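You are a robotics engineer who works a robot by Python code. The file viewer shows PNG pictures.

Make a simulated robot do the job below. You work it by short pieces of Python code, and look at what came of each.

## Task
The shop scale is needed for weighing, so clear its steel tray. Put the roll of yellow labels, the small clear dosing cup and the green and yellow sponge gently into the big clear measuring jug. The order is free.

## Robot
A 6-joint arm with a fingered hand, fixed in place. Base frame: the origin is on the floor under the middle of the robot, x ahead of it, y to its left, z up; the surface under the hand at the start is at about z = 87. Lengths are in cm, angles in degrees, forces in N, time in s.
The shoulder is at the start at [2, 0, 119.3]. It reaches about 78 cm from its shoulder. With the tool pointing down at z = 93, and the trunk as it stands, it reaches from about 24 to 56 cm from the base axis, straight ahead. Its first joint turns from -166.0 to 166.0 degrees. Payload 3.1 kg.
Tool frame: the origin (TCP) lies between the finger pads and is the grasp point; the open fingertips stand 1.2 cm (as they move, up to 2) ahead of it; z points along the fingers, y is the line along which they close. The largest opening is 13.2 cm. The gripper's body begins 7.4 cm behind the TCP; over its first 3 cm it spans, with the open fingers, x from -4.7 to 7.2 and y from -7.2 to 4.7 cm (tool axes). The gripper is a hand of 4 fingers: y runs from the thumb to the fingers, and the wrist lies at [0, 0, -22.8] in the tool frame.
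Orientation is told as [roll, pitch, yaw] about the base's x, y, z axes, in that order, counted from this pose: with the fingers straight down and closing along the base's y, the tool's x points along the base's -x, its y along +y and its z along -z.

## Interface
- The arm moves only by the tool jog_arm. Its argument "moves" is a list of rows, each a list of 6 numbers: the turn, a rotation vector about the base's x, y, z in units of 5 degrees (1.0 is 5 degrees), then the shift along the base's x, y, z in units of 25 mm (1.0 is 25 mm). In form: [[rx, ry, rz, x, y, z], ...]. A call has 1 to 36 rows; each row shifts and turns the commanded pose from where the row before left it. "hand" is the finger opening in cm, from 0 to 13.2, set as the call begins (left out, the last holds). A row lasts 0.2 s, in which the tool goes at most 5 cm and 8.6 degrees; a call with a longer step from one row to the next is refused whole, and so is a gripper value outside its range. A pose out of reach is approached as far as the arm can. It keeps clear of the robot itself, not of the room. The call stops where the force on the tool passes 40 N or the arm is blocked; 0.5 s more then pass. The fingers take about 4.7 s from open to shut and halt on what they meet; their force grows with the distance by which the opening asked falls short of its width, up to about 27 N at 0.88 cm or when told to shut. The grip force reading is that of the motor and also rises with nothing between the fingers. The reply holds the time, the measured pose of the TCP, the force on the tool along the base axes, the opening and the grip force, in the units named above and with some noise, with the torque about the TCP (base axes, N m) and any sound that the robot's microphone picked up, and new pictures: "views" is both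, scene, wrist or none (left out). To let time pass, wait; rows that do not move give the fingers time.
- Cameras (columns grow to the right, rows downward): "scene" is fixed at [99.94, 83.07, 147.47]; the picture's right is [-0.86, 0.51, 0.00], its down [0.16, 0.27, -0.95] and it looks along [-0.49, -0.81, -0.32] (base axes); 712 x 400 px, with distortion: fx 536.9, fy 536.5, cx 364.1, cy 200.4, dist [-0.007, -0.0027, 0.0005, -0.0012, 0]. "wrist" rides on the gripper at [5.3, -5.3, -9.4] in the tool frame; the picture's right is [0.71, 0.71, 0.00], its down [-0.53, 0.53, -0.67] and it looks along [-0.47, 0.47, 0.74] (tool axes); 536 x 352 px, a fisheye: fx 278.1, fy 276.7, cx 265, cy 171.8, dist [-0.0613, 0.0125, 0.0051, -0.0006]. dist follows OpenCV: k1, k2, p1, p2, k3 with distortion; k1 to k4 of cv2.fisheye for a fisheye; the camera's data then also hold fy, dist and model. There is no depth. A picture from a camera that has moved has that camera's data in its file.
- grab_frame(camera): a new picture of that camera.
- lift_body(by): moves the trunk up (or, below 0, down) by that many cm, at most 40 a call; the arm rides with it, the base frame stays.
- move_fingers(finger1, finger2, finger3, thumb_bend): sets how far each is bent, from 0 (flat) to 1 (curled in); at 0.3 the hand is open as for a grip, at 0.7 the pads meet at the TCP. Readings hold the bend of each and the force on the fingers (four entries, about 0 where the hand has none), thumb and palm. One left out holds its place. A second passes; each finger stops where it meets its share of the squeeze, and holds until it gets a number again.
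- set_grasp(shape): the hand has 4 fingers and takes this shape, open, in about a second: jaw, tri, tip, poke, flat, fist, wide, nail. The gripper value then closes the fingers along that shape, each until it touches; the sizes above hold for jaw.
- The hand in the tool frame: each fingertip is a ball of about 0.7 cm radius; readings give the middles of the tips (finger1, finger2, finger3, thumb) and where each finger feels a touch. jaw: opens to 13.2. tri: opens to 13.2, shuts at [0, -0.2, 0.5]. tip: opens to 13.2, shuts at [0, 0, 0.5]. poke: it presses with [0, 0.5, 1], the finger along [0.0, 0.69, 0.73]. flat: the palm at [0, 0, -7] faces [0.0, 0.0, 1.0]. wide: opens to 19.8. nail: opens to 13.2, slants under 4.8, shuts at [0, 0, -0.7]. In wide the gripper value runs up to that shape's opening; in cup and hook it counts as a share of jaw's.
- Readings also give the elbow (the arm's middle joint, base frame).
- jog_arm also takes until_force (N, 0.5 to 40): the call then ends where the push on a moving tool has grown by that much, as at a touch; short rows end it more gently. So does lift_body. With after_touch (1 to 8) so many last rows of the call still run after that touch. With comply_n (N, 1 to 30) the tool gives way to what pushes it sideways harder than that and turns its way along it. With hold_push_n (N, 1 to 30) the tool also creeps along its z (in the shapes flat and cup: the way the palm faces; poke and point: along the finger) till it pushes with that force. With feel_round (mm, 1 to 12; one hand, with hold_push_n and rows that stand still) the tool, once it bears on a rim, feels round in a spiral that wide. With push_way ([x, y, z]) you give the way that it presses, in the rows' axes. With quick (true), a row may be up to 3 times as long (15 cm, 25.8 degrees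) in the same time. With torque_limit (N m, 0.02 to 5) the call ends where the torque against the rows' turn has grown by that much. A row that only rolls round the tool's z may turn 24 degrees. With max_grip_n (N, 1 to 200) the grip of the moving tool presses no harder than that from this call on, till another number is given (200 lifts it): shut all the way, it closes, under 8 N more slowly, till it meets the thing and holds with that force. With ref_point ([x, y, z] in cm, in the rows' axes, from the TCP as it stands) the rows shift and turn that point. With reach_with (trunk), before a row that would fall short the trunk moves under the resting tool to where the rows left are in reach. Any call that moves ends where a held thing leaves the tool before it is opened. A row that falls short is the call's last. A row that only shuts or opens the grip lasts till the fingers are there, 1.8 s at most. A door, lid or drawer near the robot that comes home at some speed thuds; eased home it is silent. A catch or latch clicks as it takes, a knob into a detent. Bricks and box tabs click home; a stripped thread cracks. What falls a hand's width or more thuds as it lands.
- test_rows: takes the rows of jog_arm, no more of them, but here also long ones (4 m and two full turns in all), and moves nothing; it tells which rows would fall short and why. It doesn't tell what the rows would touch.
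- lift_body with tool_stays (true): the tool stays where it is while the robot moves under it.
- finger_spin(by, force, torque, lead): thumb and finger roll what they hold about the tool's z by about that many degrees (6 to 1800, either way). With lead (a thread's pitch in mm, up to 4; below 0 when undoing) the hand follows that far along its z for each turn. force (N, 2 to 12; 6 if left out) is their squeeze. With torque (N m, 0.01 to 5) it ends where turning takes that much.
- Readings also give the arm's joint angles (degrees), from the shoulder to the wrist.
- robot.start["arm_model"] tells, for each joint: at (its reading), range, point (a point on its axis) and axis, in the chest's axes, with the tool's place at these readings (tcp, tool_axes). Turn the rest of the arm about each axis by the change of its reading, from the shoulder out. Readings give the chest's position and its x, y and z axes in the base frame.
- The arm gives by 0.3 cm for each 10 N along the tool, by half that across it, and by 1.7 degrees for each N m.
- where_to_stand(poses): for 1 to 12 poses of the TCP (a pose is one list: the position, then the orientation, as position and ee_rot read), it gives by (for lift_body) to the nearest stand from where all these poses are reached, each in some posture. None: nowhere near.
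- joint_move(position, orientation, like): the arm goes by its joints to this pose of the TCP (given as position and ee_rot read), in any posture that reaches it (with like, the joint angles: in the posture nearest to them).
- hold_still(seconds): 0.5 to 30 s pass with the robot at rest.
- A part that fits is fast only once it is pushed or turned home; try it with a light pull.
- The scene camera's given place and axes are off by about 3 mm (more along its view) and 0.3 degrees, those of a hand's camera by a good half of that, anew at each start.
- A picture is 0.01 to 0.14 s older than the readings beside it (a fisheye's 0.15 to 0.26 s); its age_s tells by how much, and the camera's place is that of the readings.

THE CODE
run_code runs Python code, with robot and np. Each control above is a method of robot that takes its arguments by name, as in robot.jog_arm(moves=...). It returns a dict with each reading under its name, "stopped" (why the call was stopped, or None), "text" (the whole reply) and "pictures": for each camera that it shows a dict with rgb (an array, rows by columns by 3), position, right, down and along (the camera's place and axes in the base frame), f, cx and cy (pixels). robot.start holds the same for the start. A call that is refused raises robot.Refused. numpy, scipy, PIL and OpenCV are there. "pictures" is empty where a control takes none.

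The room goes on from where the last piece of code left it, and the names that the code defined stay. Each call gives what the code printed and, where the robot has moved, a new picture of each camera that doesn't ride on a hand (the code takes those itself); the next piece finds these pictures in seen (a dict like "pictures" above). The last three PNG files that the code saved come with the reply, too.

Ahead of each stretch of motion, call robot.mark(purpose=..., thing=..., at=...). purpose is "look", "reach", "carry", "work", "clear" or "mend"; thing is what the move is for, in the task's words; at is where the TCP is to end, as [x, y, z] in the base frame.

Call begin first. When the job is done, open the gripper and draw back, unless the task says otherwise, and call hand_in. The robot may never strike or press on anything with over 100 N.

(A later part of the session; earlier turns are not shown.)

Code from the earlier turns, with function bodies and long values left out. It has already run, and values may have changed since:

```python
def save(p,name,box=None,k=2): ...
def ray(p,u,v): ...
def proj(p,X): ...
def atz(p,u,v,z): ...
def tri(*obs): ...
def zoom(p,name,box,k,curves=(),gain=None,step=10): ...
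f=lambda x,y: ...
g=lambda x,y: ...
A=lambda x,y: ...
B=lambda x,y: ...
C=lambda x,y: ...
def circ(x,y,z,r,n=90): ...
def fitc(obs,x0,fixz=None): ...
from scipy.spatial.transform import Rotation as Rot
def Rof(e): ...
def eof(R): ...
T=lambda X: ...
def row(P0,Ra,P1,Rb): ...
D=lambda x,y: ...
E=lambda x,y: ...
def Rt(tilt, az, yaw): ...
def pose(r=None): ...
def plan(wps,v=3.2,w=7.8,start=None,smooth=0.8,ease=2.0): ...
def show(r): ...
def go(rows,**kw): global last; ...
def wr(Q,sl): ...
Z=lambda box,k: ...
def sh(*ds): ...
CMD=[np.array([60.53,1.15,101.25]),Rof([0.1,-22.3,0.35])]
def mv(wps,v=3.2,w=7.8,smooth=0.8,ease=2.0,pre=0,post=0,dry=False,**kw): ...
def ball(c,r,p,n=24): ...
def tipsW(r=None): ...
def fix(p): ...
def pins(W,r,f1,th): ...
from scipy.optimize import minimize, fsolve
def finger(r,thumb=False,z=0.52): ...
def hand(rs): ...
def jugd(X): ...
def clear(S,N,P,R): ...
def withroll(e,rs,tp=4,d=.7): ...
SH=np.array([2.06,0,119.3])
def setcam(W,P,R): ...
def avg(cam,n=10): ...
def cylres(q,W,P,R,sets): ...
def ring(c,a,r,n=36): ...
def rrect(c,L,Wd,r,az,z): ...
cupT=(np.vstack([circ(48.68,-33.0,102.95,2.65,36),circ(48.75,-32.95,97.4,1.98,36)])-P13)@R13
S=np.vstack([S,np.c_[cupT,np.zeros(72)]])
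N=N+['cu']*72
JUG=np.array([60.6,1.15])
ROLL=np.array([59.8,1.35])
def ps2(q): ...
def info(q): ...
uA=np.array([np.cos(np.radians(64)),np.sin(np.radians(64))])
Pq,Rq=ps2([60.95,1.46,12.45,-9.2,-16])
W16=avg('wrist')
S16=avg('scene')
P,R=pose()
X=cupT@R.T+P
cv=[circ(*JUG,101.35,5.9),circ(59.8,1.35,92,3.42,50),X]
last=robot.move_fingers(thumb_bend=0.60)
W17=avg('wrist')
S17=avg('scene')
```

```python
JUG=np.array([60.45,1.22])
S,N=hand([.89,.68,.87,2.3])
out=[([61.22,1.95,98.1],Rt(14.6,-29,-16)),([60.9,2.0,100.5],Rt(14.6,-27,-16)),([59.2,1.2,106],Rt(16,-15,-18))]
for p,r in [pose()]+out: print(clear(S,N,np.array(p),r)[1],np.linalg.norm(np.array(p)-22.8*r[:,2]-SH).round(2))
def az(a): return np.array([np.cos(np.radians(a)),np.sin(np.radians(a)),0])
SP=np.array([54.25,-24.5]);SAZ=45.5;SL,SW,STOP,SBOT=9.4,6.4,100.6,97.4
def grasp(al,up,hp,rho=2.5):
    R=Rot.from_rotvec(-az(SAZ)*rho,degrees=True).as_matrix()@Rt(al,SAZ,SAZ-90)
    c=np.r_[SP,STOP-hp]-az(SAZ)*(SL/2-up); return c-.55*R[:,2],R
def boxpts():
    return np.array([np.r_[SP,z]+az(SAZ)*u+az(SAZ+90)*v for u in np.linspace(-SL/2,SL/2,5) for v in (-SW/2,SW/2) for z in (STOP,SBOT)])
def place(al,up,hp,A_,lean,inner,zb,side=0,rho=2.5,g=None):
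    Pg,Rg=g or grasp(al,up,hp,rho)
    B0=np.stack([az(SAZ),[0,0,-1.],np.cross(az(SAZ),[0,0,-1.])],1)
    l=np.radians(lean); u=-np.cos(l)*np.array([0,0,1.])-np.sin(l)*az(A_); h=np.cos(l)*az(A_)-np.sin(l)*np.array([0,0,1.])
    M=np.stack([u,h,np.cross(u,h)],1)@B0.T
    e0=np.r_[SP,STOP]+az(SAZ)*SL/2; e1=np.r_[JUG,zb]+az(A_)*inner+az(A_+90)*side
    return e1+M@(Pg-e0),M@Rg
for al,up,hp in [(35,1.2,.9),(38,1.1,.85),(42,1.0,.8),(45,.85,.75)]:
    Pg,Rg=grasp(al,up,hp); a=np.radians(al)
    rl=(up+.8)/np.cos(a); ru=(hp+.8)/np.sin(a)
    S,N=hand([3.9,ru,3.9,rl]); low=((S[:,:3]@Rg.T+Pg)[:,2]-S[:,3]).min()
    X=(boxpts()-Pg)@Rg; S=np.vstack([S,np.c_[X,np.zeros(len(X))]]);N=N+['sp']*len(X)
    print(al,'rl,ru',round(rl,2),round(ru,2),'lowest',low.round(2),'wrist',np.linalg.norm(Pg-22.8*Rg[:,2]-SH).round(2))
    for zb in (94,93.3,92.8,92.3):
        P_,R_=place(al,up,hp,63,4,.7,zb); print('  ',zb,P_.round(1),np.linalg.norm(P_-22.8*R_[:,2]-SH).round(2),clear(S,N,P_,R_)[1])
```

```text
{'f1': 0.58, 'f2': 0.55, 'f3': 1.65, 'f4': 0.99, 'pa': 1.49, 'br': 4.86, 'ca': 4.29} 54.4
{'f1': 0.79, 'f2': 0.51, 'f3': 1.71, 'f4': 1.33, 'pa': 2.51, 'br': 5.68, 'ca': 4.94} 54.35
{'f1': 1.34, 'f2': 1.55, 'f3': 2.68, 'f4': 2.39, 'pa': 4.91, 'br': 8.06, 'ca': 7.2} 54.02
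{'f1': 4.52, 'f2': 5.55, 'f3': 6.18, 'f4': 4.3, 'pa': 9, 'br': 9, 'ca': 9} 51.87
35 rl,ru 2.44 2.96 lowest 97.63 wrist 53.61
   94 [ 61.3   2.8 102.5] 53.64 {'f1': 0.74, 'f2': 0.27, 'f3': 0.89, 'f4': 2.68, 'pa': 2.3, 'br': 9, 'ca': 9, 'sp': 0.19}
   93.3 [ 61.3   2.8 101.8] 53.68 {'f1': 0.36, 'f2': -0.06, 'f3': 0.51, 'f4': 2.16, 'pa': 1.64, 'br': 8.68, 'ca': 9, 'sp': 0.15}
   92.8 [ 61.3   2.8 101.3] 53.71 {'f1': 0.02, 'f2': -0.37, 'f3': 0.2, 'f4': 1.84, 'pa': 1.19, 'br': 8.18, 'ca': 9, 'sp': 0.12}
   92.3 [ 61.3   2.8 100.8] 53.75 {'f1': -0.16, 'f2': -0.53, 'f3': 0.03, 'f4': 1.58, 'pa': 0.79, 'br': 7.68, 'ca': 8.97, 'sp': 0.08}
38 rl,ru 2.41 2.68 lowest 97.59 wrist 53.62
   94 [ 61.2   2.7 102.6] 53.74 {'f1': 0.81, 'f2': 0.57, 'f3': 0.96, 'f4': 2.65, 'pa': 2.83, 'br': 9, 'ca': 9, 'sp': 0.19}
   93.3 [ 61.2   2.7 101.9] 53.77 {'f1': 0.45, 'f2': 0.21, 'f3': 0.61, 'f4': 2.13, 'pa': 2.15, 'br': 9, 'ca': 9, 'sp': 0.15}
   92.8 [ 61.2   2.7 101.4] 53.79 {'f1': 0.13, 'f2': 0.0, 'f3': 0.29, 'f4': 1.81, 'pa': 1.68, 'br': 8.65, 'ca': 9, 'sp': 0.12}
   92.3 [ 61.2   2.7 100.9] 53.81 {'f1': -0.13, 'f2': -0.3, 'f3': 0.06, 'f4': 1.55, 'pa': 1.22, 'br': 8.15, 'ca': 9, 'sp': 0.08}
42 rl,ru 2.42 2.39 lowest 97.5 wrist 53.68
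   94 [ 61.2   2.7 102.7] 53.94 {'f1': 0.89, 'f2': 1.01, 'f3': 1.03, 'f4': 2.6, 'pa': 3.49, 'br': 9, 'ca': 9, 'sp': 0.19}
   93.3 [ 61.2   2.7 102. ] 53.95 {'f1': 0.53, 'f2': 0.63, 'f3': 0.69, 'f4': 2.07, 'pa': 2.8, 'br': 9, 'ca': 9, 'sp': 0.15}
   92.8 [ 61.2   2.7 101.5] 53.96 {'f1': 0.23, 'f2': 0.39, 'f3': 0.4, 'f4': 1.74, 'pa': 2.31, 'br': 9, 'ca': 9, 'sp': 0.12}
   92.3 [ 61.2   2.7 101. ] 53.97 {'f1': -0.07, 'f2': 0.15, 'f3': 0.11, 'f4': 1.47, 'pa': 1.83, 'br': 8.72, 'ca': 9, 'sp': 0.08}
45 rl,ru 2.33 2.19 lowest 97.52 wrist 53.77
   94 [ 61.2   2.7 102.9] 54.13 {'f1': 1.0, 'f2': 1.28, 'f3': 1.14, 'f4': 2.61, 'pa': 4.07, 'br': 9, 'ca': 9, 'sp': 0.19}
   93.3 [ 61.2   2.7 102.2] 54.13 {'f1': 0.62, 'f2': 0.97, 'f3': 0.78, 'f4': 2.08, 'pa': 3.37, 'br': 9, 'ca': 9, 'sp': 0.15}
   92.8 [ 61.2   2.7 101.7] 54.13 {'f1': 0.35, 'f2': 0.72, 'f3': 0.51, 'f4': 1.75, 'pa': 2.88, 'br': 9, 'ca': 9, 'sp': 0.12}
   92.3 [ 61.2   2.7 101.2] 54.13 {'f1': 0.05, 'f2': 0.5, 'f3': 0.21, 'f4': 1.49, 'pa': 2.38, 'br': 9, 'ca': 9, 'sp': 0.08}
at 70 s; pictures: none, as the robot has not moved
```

```python
CMD[0],CMD[1]=pose()
mv([([61.25,1.98,98.1],Rt(14.9,-29,-16)),([60.95,2.05,100.5],Rt(14.9,-27,-16)),([59.2,1.2,106],Rt(16,-15,-18))],v=1.6,ease=3,smooth=.2)
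S18=avg('scene'); W18=avg('wrist')
zoom(S18,'b.png',(275,230,375,370),7,[circ(*JUG,101.35,5.9)],gain=(0,190))
Pg,Rg=grasp(40,1.1,.8)
robot.mark(purpose='reach',thing='green and yellow sponge',at=[float(x) for x in Pg.round(1)])
last=robot.move_fingers(finger1=0.44,finger2=0.578,finger3=0.44,thumb_bend=0.595)
mv([([53,-16,108],Rt(26,30,-33)),(Pg-3.0*Rg[:,2]+[0,0,2.6],Rg)],post=1,max_grip_n=10)
W19=avg('wrist');S19=avg('scene')
cv=[rrect(SP,SL,SW,.7,SAZ,STOP),rrect(SP,SL,SW,.7,SAZ,SBOT)]
zoom(W19,'c.png',(80,0,450,280),3.6,cv)
zoom(S19,'a.png',(260,160,360,265),9,cv,gain=(0,190))
```

```text
9 rows; wrist max 54.4 every row is in reach
stopped None
t 72.5
position [59.02, 1.03, 106.05]
ee_rot [0.9, -15.7, -17.8]
force [-0.3, -0.5, -1.6]
wrist_torque [0.01, 0.02, 0.01]
finger_gap 0.97
grasp_force 0.1
bend [0.68, 0.7, 0.68, 0.61]
finger forces [0.0, 0.1, 0.0, 0.0, 0.1, 0.1]
fingertips [[0.89, 0.01, 0.56], [0.05, 0.68, 0.53], [-0.87, 0.03, 0.64], [0.0, -2.33, 0.63]]
joint angles [-2.8, 53.6, 0.0, 53.5, -5.4, 57.9, -67.2]
chest position [0.18, 0.05, 119.22]
joints allow a turn about the tool's z of [240.0, -100.0]
reported camera in tool [ 5.21 -5.25 -9.39]
13 rows; wrist max 53.6 every row is in reach
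stopped None
t 77.4
position [49.81, -28.64, 105.19]
ee_rot [40.1, -2.5, -44.5]
force [0.9, 0.8, 0.4]
wrist_torque [0.02, -0.04, -0.01]
finger_gap 4.05
grasp_force 0.0
bend [0.44, 0.57, 0.44, 0.59]
finger forces [0.0, 0.0, 0.0, 0.1, 0.0, 0.1]
fingertips [[4.94, -0.07, 0.47], [0.04, 2.78, 0.57], [-4.94, -0.03, 0.51], [-0.03, -2.5, 0.6]]
joint angles [46.3, 66.3, 0.0, 40.3, 41.6, 76.6, -103.9]
chest position [0.24, -0.17, 119.2]
joints allow a turn about the tool's z of [270.0, -60.0]
reported camera in tool [ 5.3  -5.15 -9.4 ]
at 77 s; pictures: scene, b.png, c.png, a.png
```

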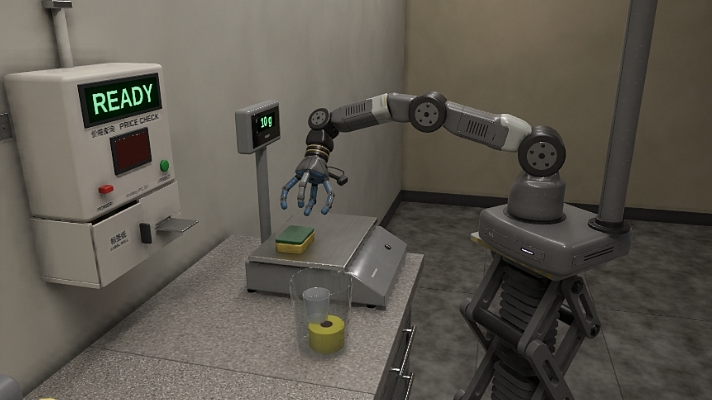

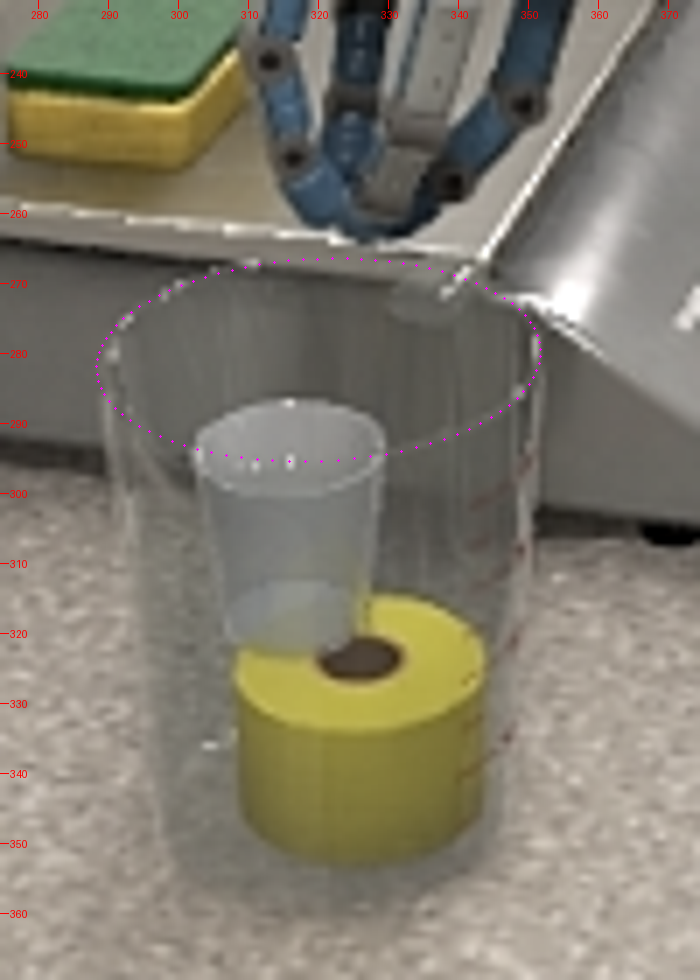

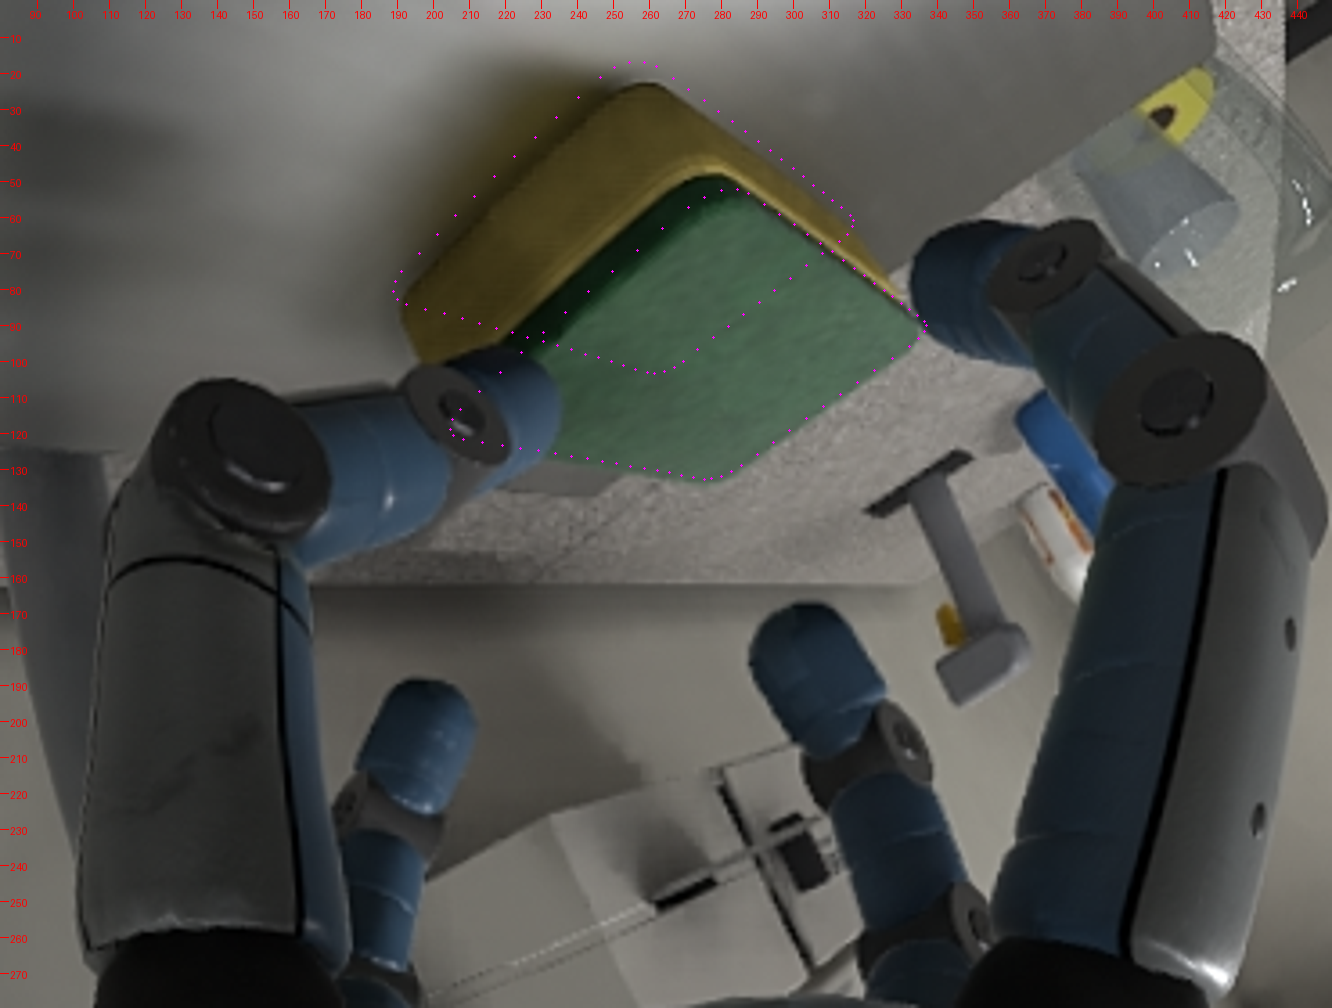

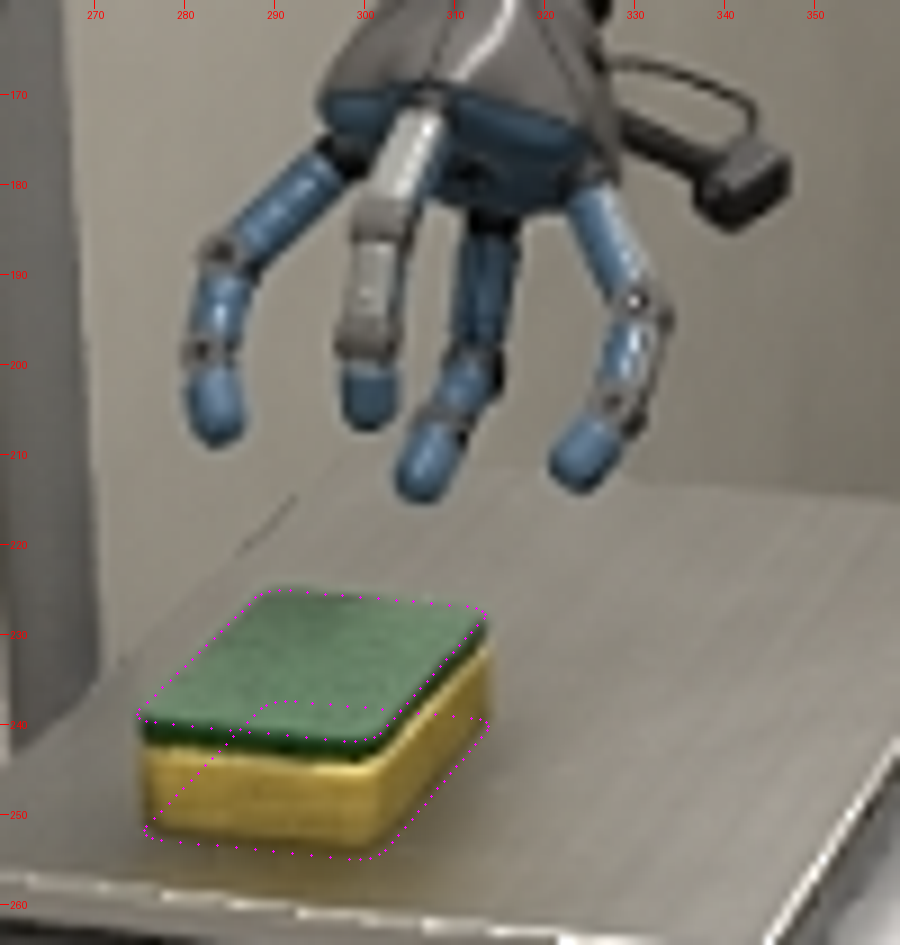

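```python
Pg2=Pg+az(SAZ)*.12
mv([(Pg2-1.0*Rg[:,2]+[0,0,.3],Rg),(Pg2,Rg)],v=1.3,ease=2,until_force=3)
print(tipsW())
assert not last['stopped']
last=robot.move_fingers(finger1=0.57,finger3=0.57); show(last)
W20=avg('wrist');S20=avg('scene')
zoom(W20,'c.png',(80,0,450,280),3.6,cv)
zoom(S20,'a.png',(230,100,360,265),7,gain=(0,190))
```

```text
7 rows; wrist max 53.6 every row is in reach
stopped None
t 80.2
position [51.34, -27.22, 100.25]
ee_rot [40.1, -2.5, -44.5]
force [0.2, 0.0, 1.0]
wrist_torque [-0.02, -0.01, -0.04]
finger_gap 4.03
grasp_force 0.8
bend [0.44, 0.57, 0.44, 0.59]
finger forces [0.0, 0.0, 0.1, 0.1, 0.6, 0.0]
fingertips [[4.94, -0.07, 0.47], [0.04, 2.78, 0.57], [-4.94, -0.03, 0.51], [-0.03, -2.5, 0.6]]
joint angles [44.1, 71.4, 0.0, 40.8, 42.9, 71.2, -106.2]
chest position [0.24, -0.17, 119.2]
touch [None, None, None, [0.46, -2.73, 1.32]]
joints allow a turn about the tool's z of [270.0, -60.0]
[[ 48.00714623 -23.59543629  99.63030361]
 [ 53.01716136 -25.37198991 101.60162438]
 [ 55.0870084  -30.47377642 100.05643584]
 [ 50.35628718 -28.39256974  98.18401615]]
stopped None
t 81.4
position [51.34, -27.25, 100.26]
ee_rot [40.1, -2.5, -44.5]
force [0.8, 0.3, 0.7]
wrist_torque [0.05, 0.02, 0.0]
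finger_gap 2.8
grasp_force 0.0
bend [0.53, 0.57, 0.53, 0.6]
finger forces [0.1, 0.1, 0.0, 0.0, 0.1, 0.1]
fingertips [[3.49, -0.03, 0.61], [0.04, 2.78, 0.57], [-3.46, 0.0, 0.56], [-0.03, -2.5, 0.6]]
joint angles [44.1, 71.4, 0.0, 40.7, 42.9, 71.2, -106.2]
chest position [0.24, -0.18, 119.2]
mean force [-0.35, 0.0, -0.11]
reported camera in tool [ 5.25 -5.31 -9.53]
at 81 s; pictures: scene, c.png, a.png
```

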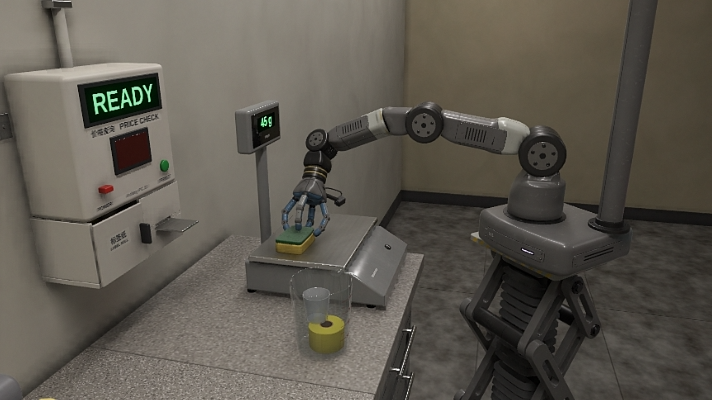

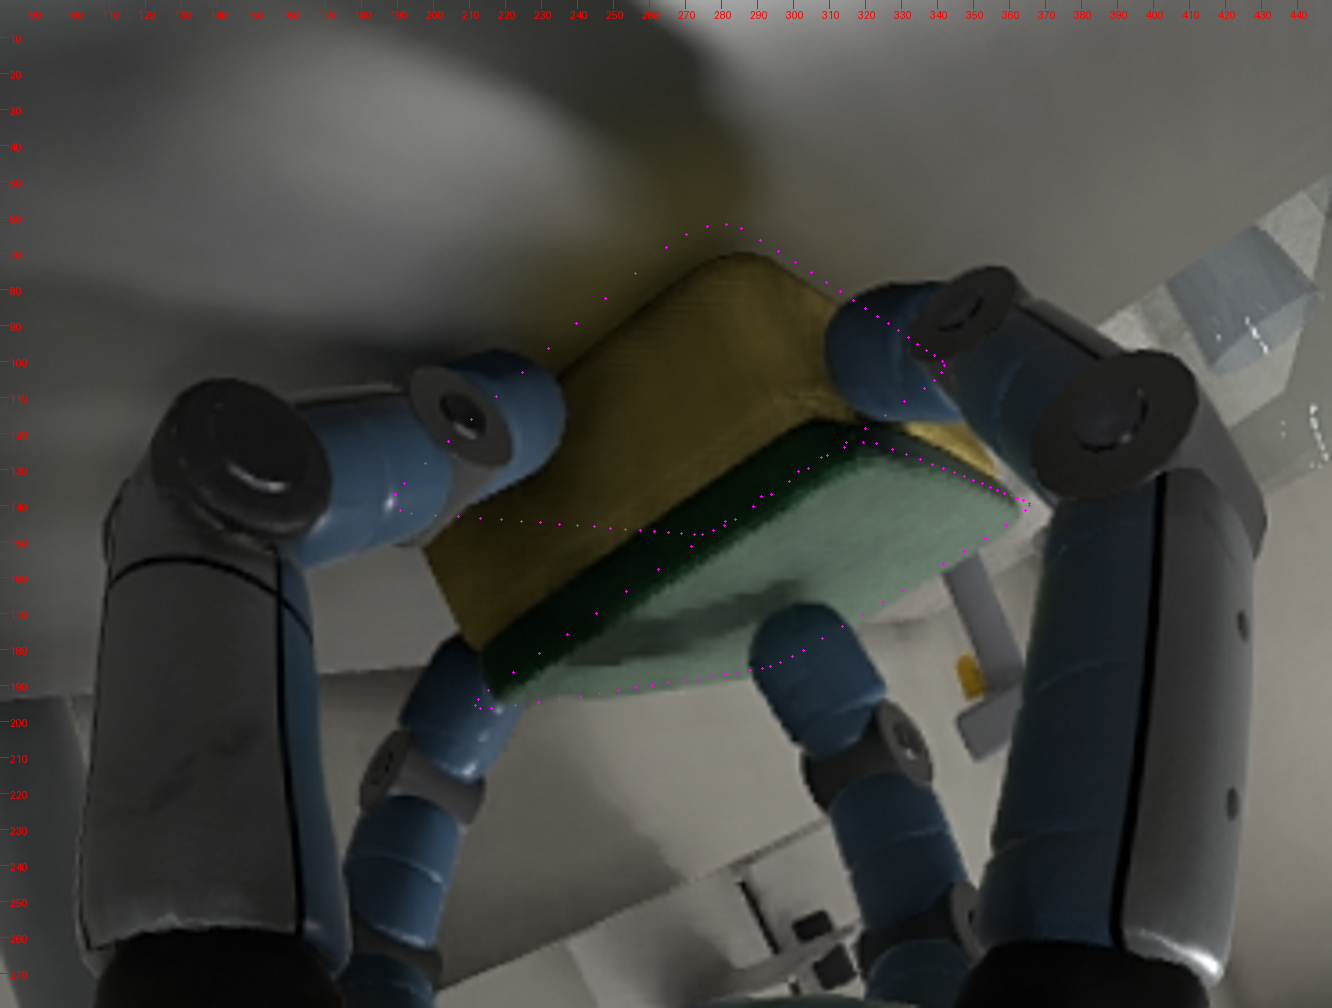

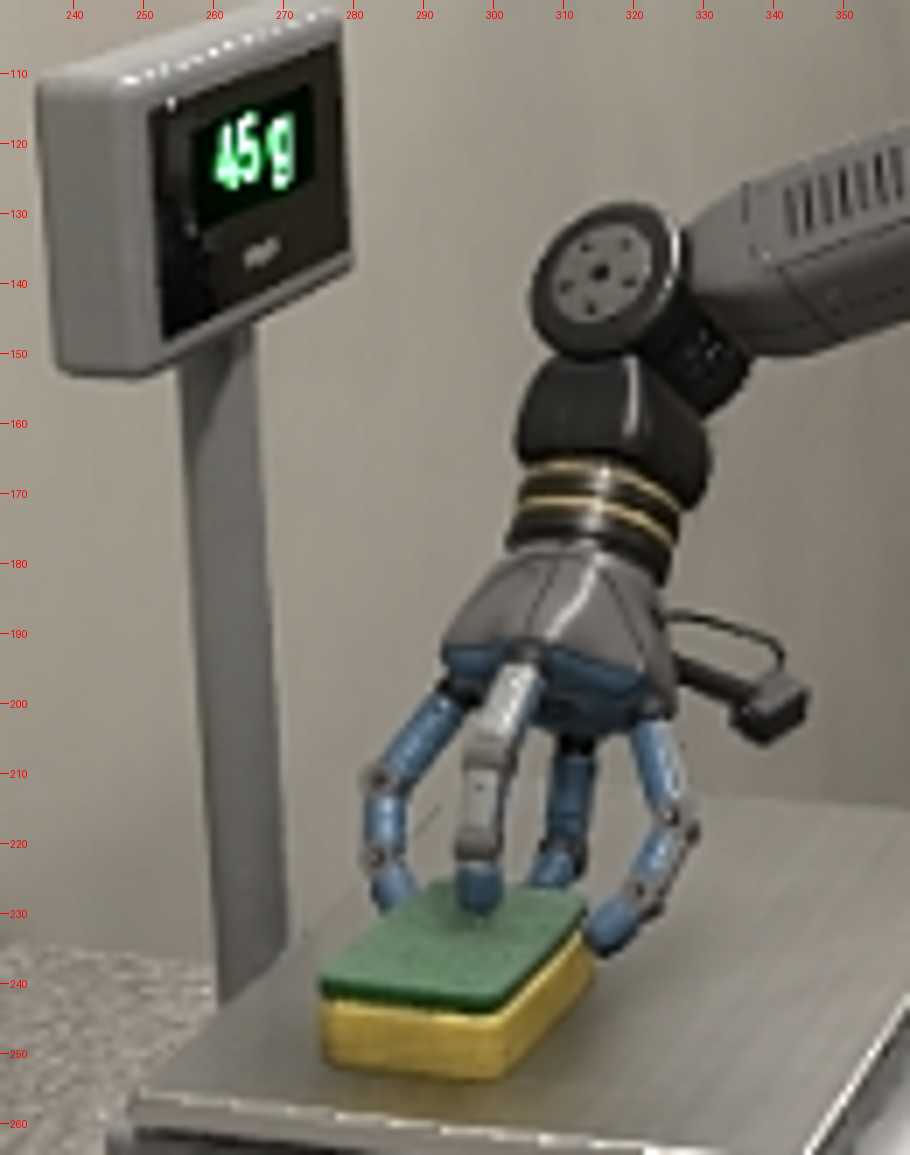

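```python
last=robot.hold_still(seconds=0.5); show(last)
W20=avg('wrist');S20=avg('scene')
zoom(W20,'c.png',(80,0,450,280),3.6,cv)
zoom(S20,'a.png',(230,100,360,265),7,cv,gain=(0,190))
```

```text
stopped None
t 81.9
position [51.34, -27.25, 100.26]
ee_rot [40.1, -2.5, -44.5]
force [0.6, -0.2, -0.3]
wrist_torque [0.0, 0.03, -0.01]
finger_gap 2.63
grasp_force 0.1
bend [0.54, 0.57, 0.54, 0.6]
finger forces [0.0, 0.0, 0.0, 0.1, 0.1, 0.1]
fingertips [[3.37, -0.07, 0.6], [0.04, 2.78, 0.57], [-3.29, 0.02, 0.58], [-0.03, -2.5, 0.6]]
joint angles [44.1, 71.4, 0.0, 40.7, 42.9, 71.2, -106.2]
chest position [0.24, -0.17, 119.2]
mean force [-0.04, 0.11, 0.51]
reported camera in tool [ 5.25 -5.31 -9.53]
at 82 s; pictures: scene, c.png, a.png
```

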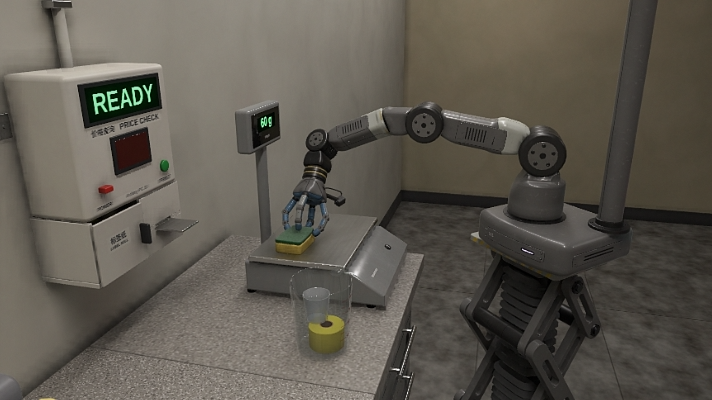

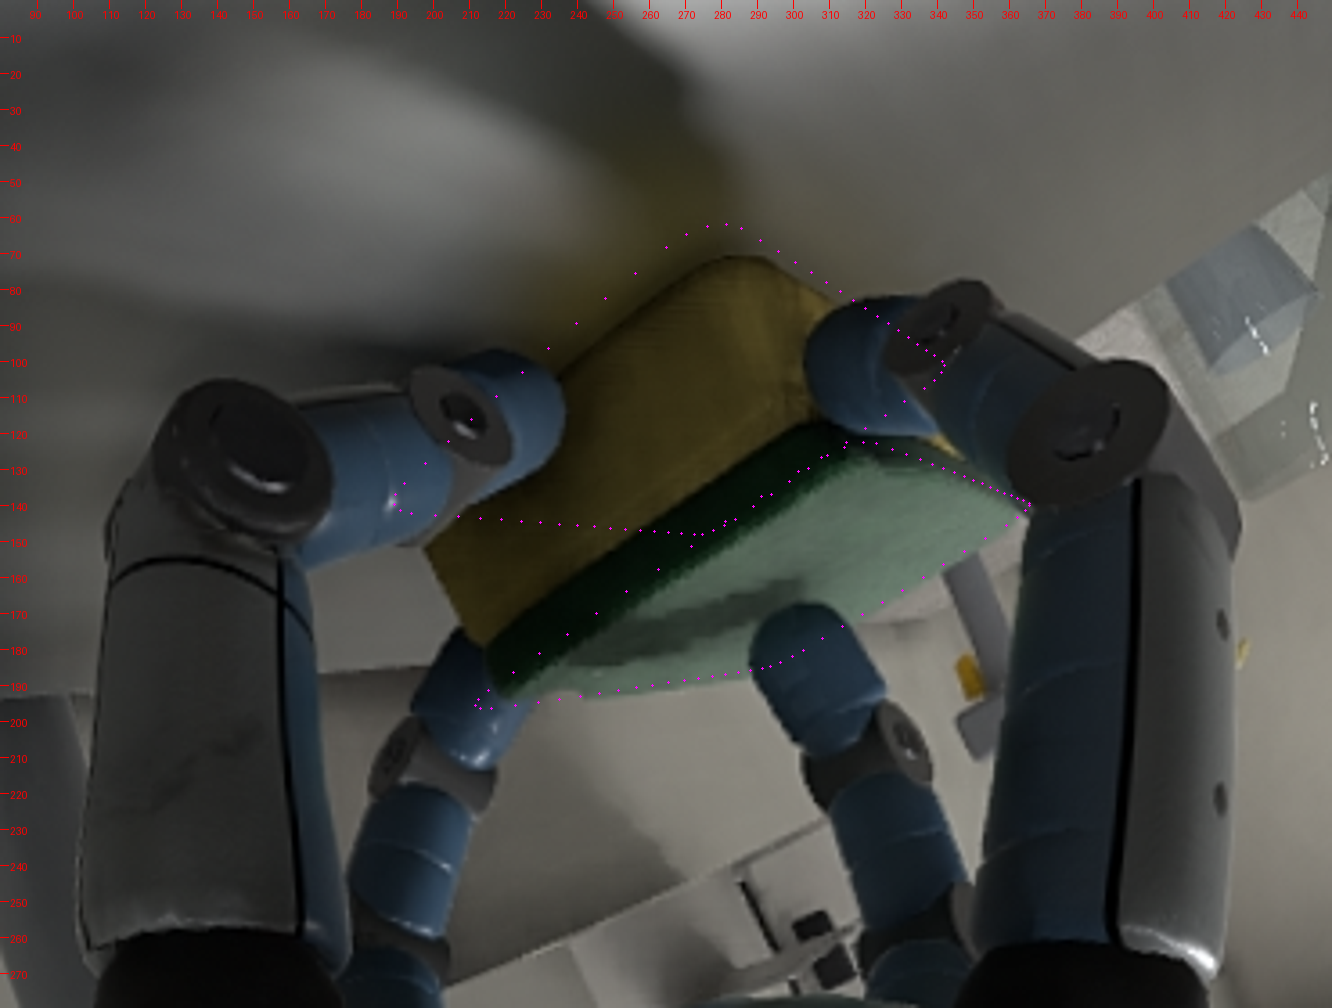

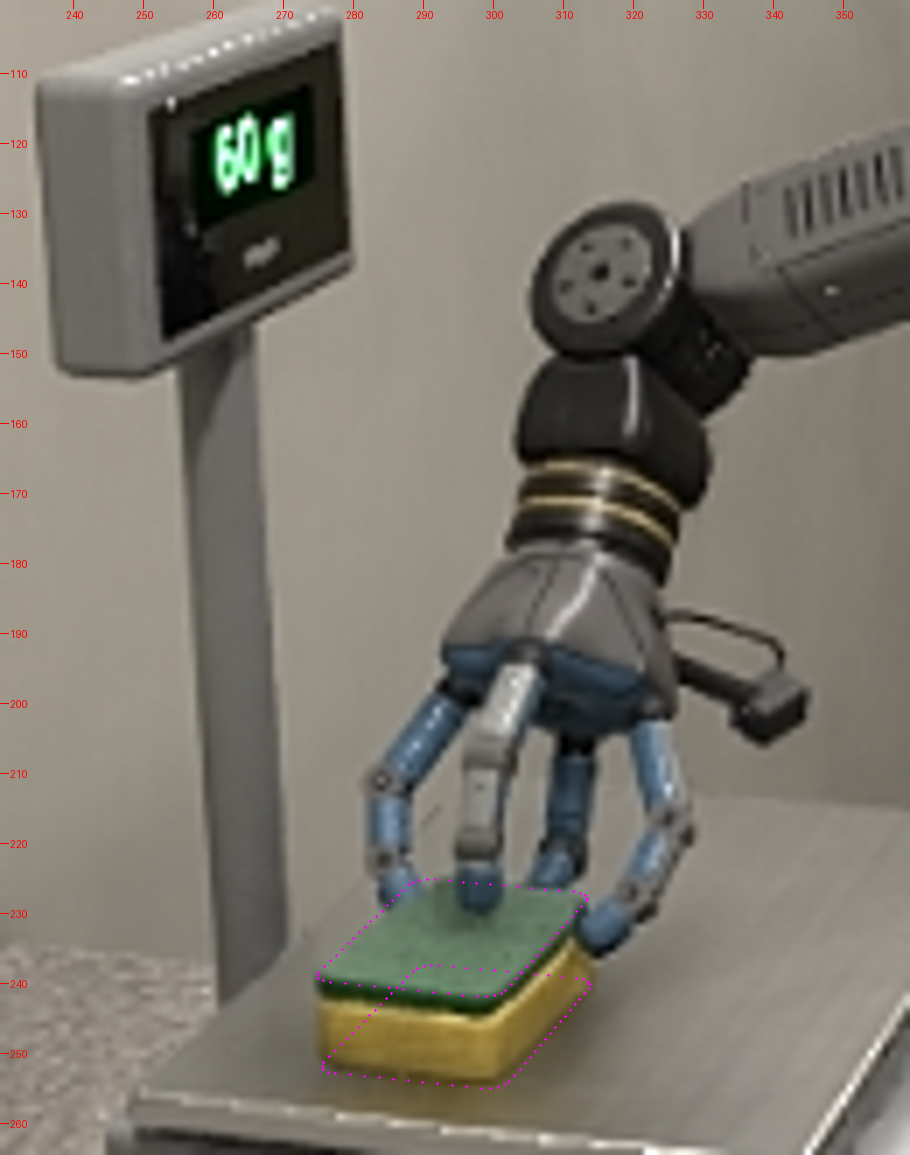

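```python
robot.mark(purpose='carry',thing='green and yellow sponge',at=[61.2,2.7,101.5])
mv([(Pg2+[0,0,3.0],Rg)],v=.8,ease=2,post=1)
W21=avg('wrist');S21=avg('scene')
cv=[rrect(SP,SL,SW,.7,SAZ,STOP+3),rrect(SP,SL,SW,.7,SAZ,SBOT+3)]
zoom(W21,'c.png',(80,0,450,280),3.6,cv)
zoom(S21,'a.png',(230,100,360,265),7,cv,gain=(0,190))
```

```text
7 rows; wrist max 53.6 every row is in reach
stopped None
t 83.3
position [51.55, -27.39, 103.21]
ee_rot [40.1, -2.5, -44.5]
force [-1.1, -0.4, 0.2]
wrist_torque [-0.02, 0.0, -0.01]
finger_gap 2.62
grasp_force 0.1
bend [0.54, 0.57, 0.54, 0.6]
finger forces [0.0, 0.0, 0.0, 0.0, 0.1, 0.0]
fingertips [[3.37, -0.07, 0.6], [0.04, 2.78, 0.57], [-3.29, 0.02, 0.58], [-0.03, -2.5, 0.6]]
joint angles [44.1, 68.3, 0.0, 40.5, 42.2, 73.6, -103.8]
chest position [0.25, -0.18, 119.2]
joints allow a turn about the tool's z of [270.0, -60.0]
reported camera in tool [ 5.44 -5.41 -9.43]
at 83 s; pictures: scene, c.png, a.png
```

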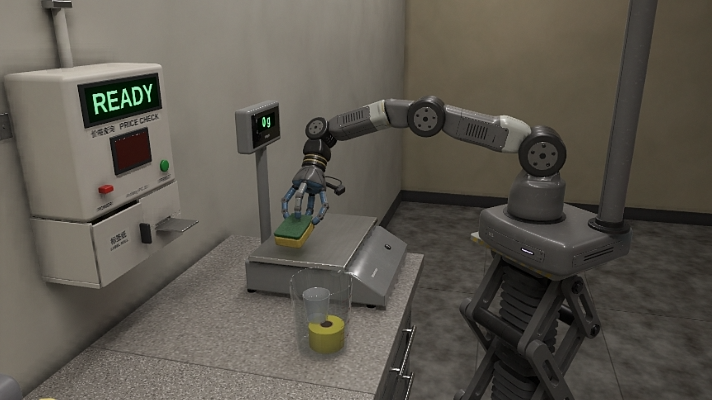

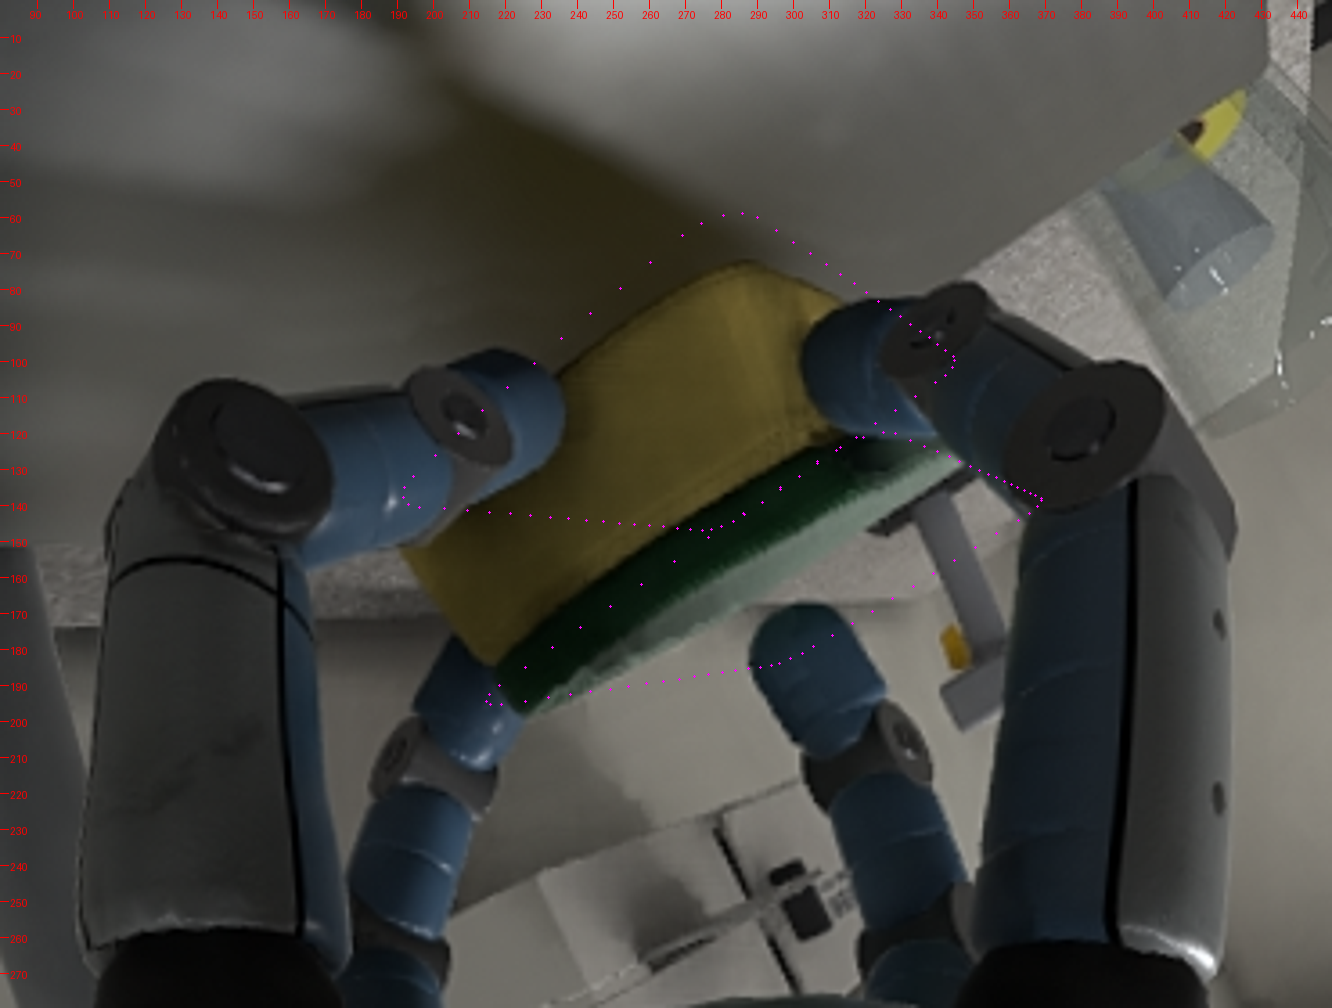

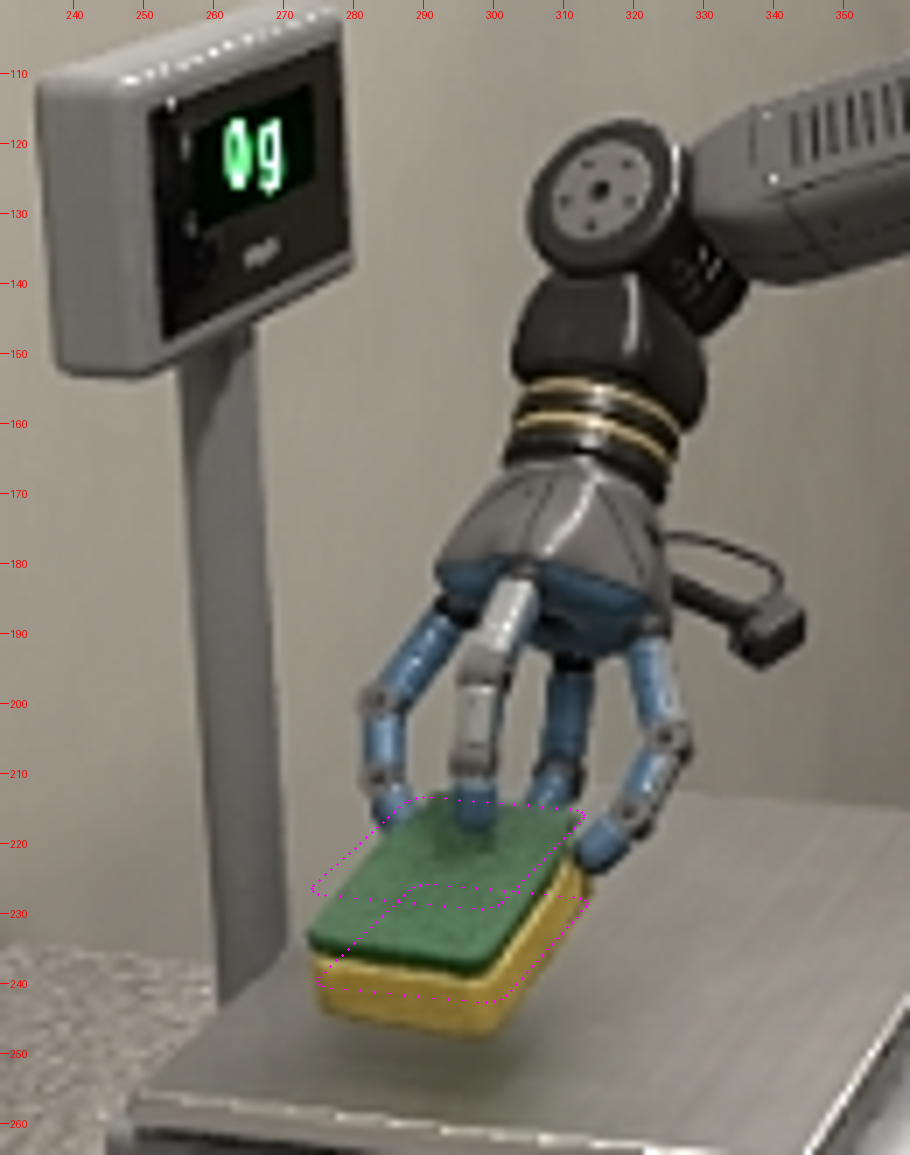

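```python
Ph,Rh=place(47,1.1,.8,61,3,.7,103.0)
print(Ph,Rh[:,2],np.linalg.norm(Ph-22.8*Rh[:,2]-SH))
wps=[([52.6,-24.5,108.5],Rt(38,45,-70)),([55.0,-17,111.5],Rt(36,48,-125)),([58.6,-5,112.3],Rt(38,55,-182)),(Ph,Rh)]
Q,sl=mv(wps,dry=True,w=7.8)
g47=grasp(50,1.1,.8); X=(boxpts()-g47[0])@g47[1]
print([round(float((X@r.T+p)[:,2].min()),1) for p,r in zip(Q,sl)])
print(wr(Q,sl))
```

```text
[ 61.23036532   2.59406781 111.66806213] [ 0.28529686  0.57605005 -0.76601047] 54.602599781086624
24 rows; wrist max 54.6 every row is in reach
[99.0, 99.4, 100.1, 101.2, 102.2, 102.7, 102.9, 102.9, 102.9, 102.9, 102.9, 102.9, 102.9, 102.8, 102.6, 102.5, 102.5, 102.5, 102.6, 102.7, 102.7, 102.7, 102.8, 102.9, 102.9]
[53.6 53.5 53.5 53.5 53.5 53.5 53.3 53.  52.9 52.8 52.7 52.6 52.5 52.5
 52.4 52.3 52.3 52.3 52.3 52.3 52.7 53.3 53.9 54.3 54.6]
at 83 s; pictures: scene
```

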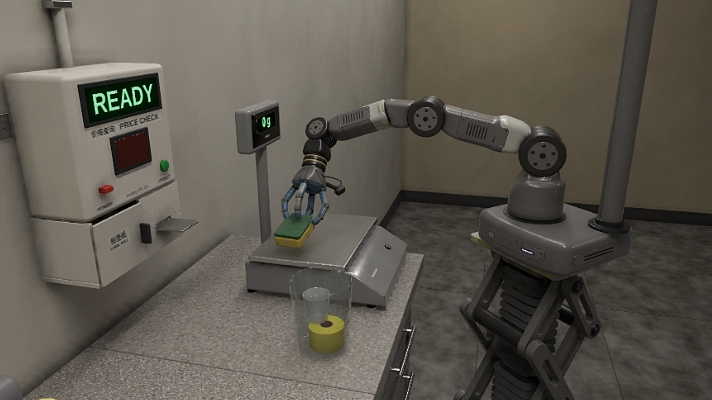

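```python
wps[-1]=(Ph+[-.55,-.1,0],Rh)
Q,sl=mv(wps,w=7.8,post=1)
W22=avg('wrist');S22=avg('scene')
P,R=pose()
def spongeT(al):
    g_=grasp(al,1.1,.8); return (np.vstack([rrect(SP,SL,SW,.7,SAZ,STOP),rrect(SP,SL,SW,.7,SAZ,SBOT+.1)])-g_[0])@g_[1]
cv=[circ(*JUG,101.35,5.9),circ(59.65,1.45,92,3.42,50),circ(60.3,-1.3,97.55,2.65,40),spongeT(47)@R.T+P]
zoom(W22,'c.png',(80,60,450,330),3.6,cv)
zoom(S22,'a.png',(275,180,385,370),6,cv,gain=(0,190))
```

```text
25 rows; wrist max 54.1 every row is in reach
stopped None
t 88.6
position [60.65, 2.65, 111.75]
ee_rot [-39.5, -0.1, 153.7]
force [-0.3, -0.5, 0.1]
wrist_torque [0.01, 0.0, 0.01]
finger_gap 2.6
grasp_force 0.0
bend [0.54, 0.57, 0.54, 0.6]
finger forces [0.0, 0.0, 0.0, 0.0, 0.0, 0.0]
fingertips [[3.37, -0.07, 0.6], [0.04, 2.78, 0.57], [-3.29, 0.02, 0.58], [-0.03, -2.5, 0.6]]
joint angles [11.4, 61.6, 0.0, 35.4, 39.7, 75.2, 97.1]
chest position [0.18, 0.14, 119.41]
joints allow a turn about the tool's z of [70.0, -270.0]
reported camera in tool [ 5.28 -5.17 -9.43]
at 89 s; pictures: scene, c.png, a.png
```

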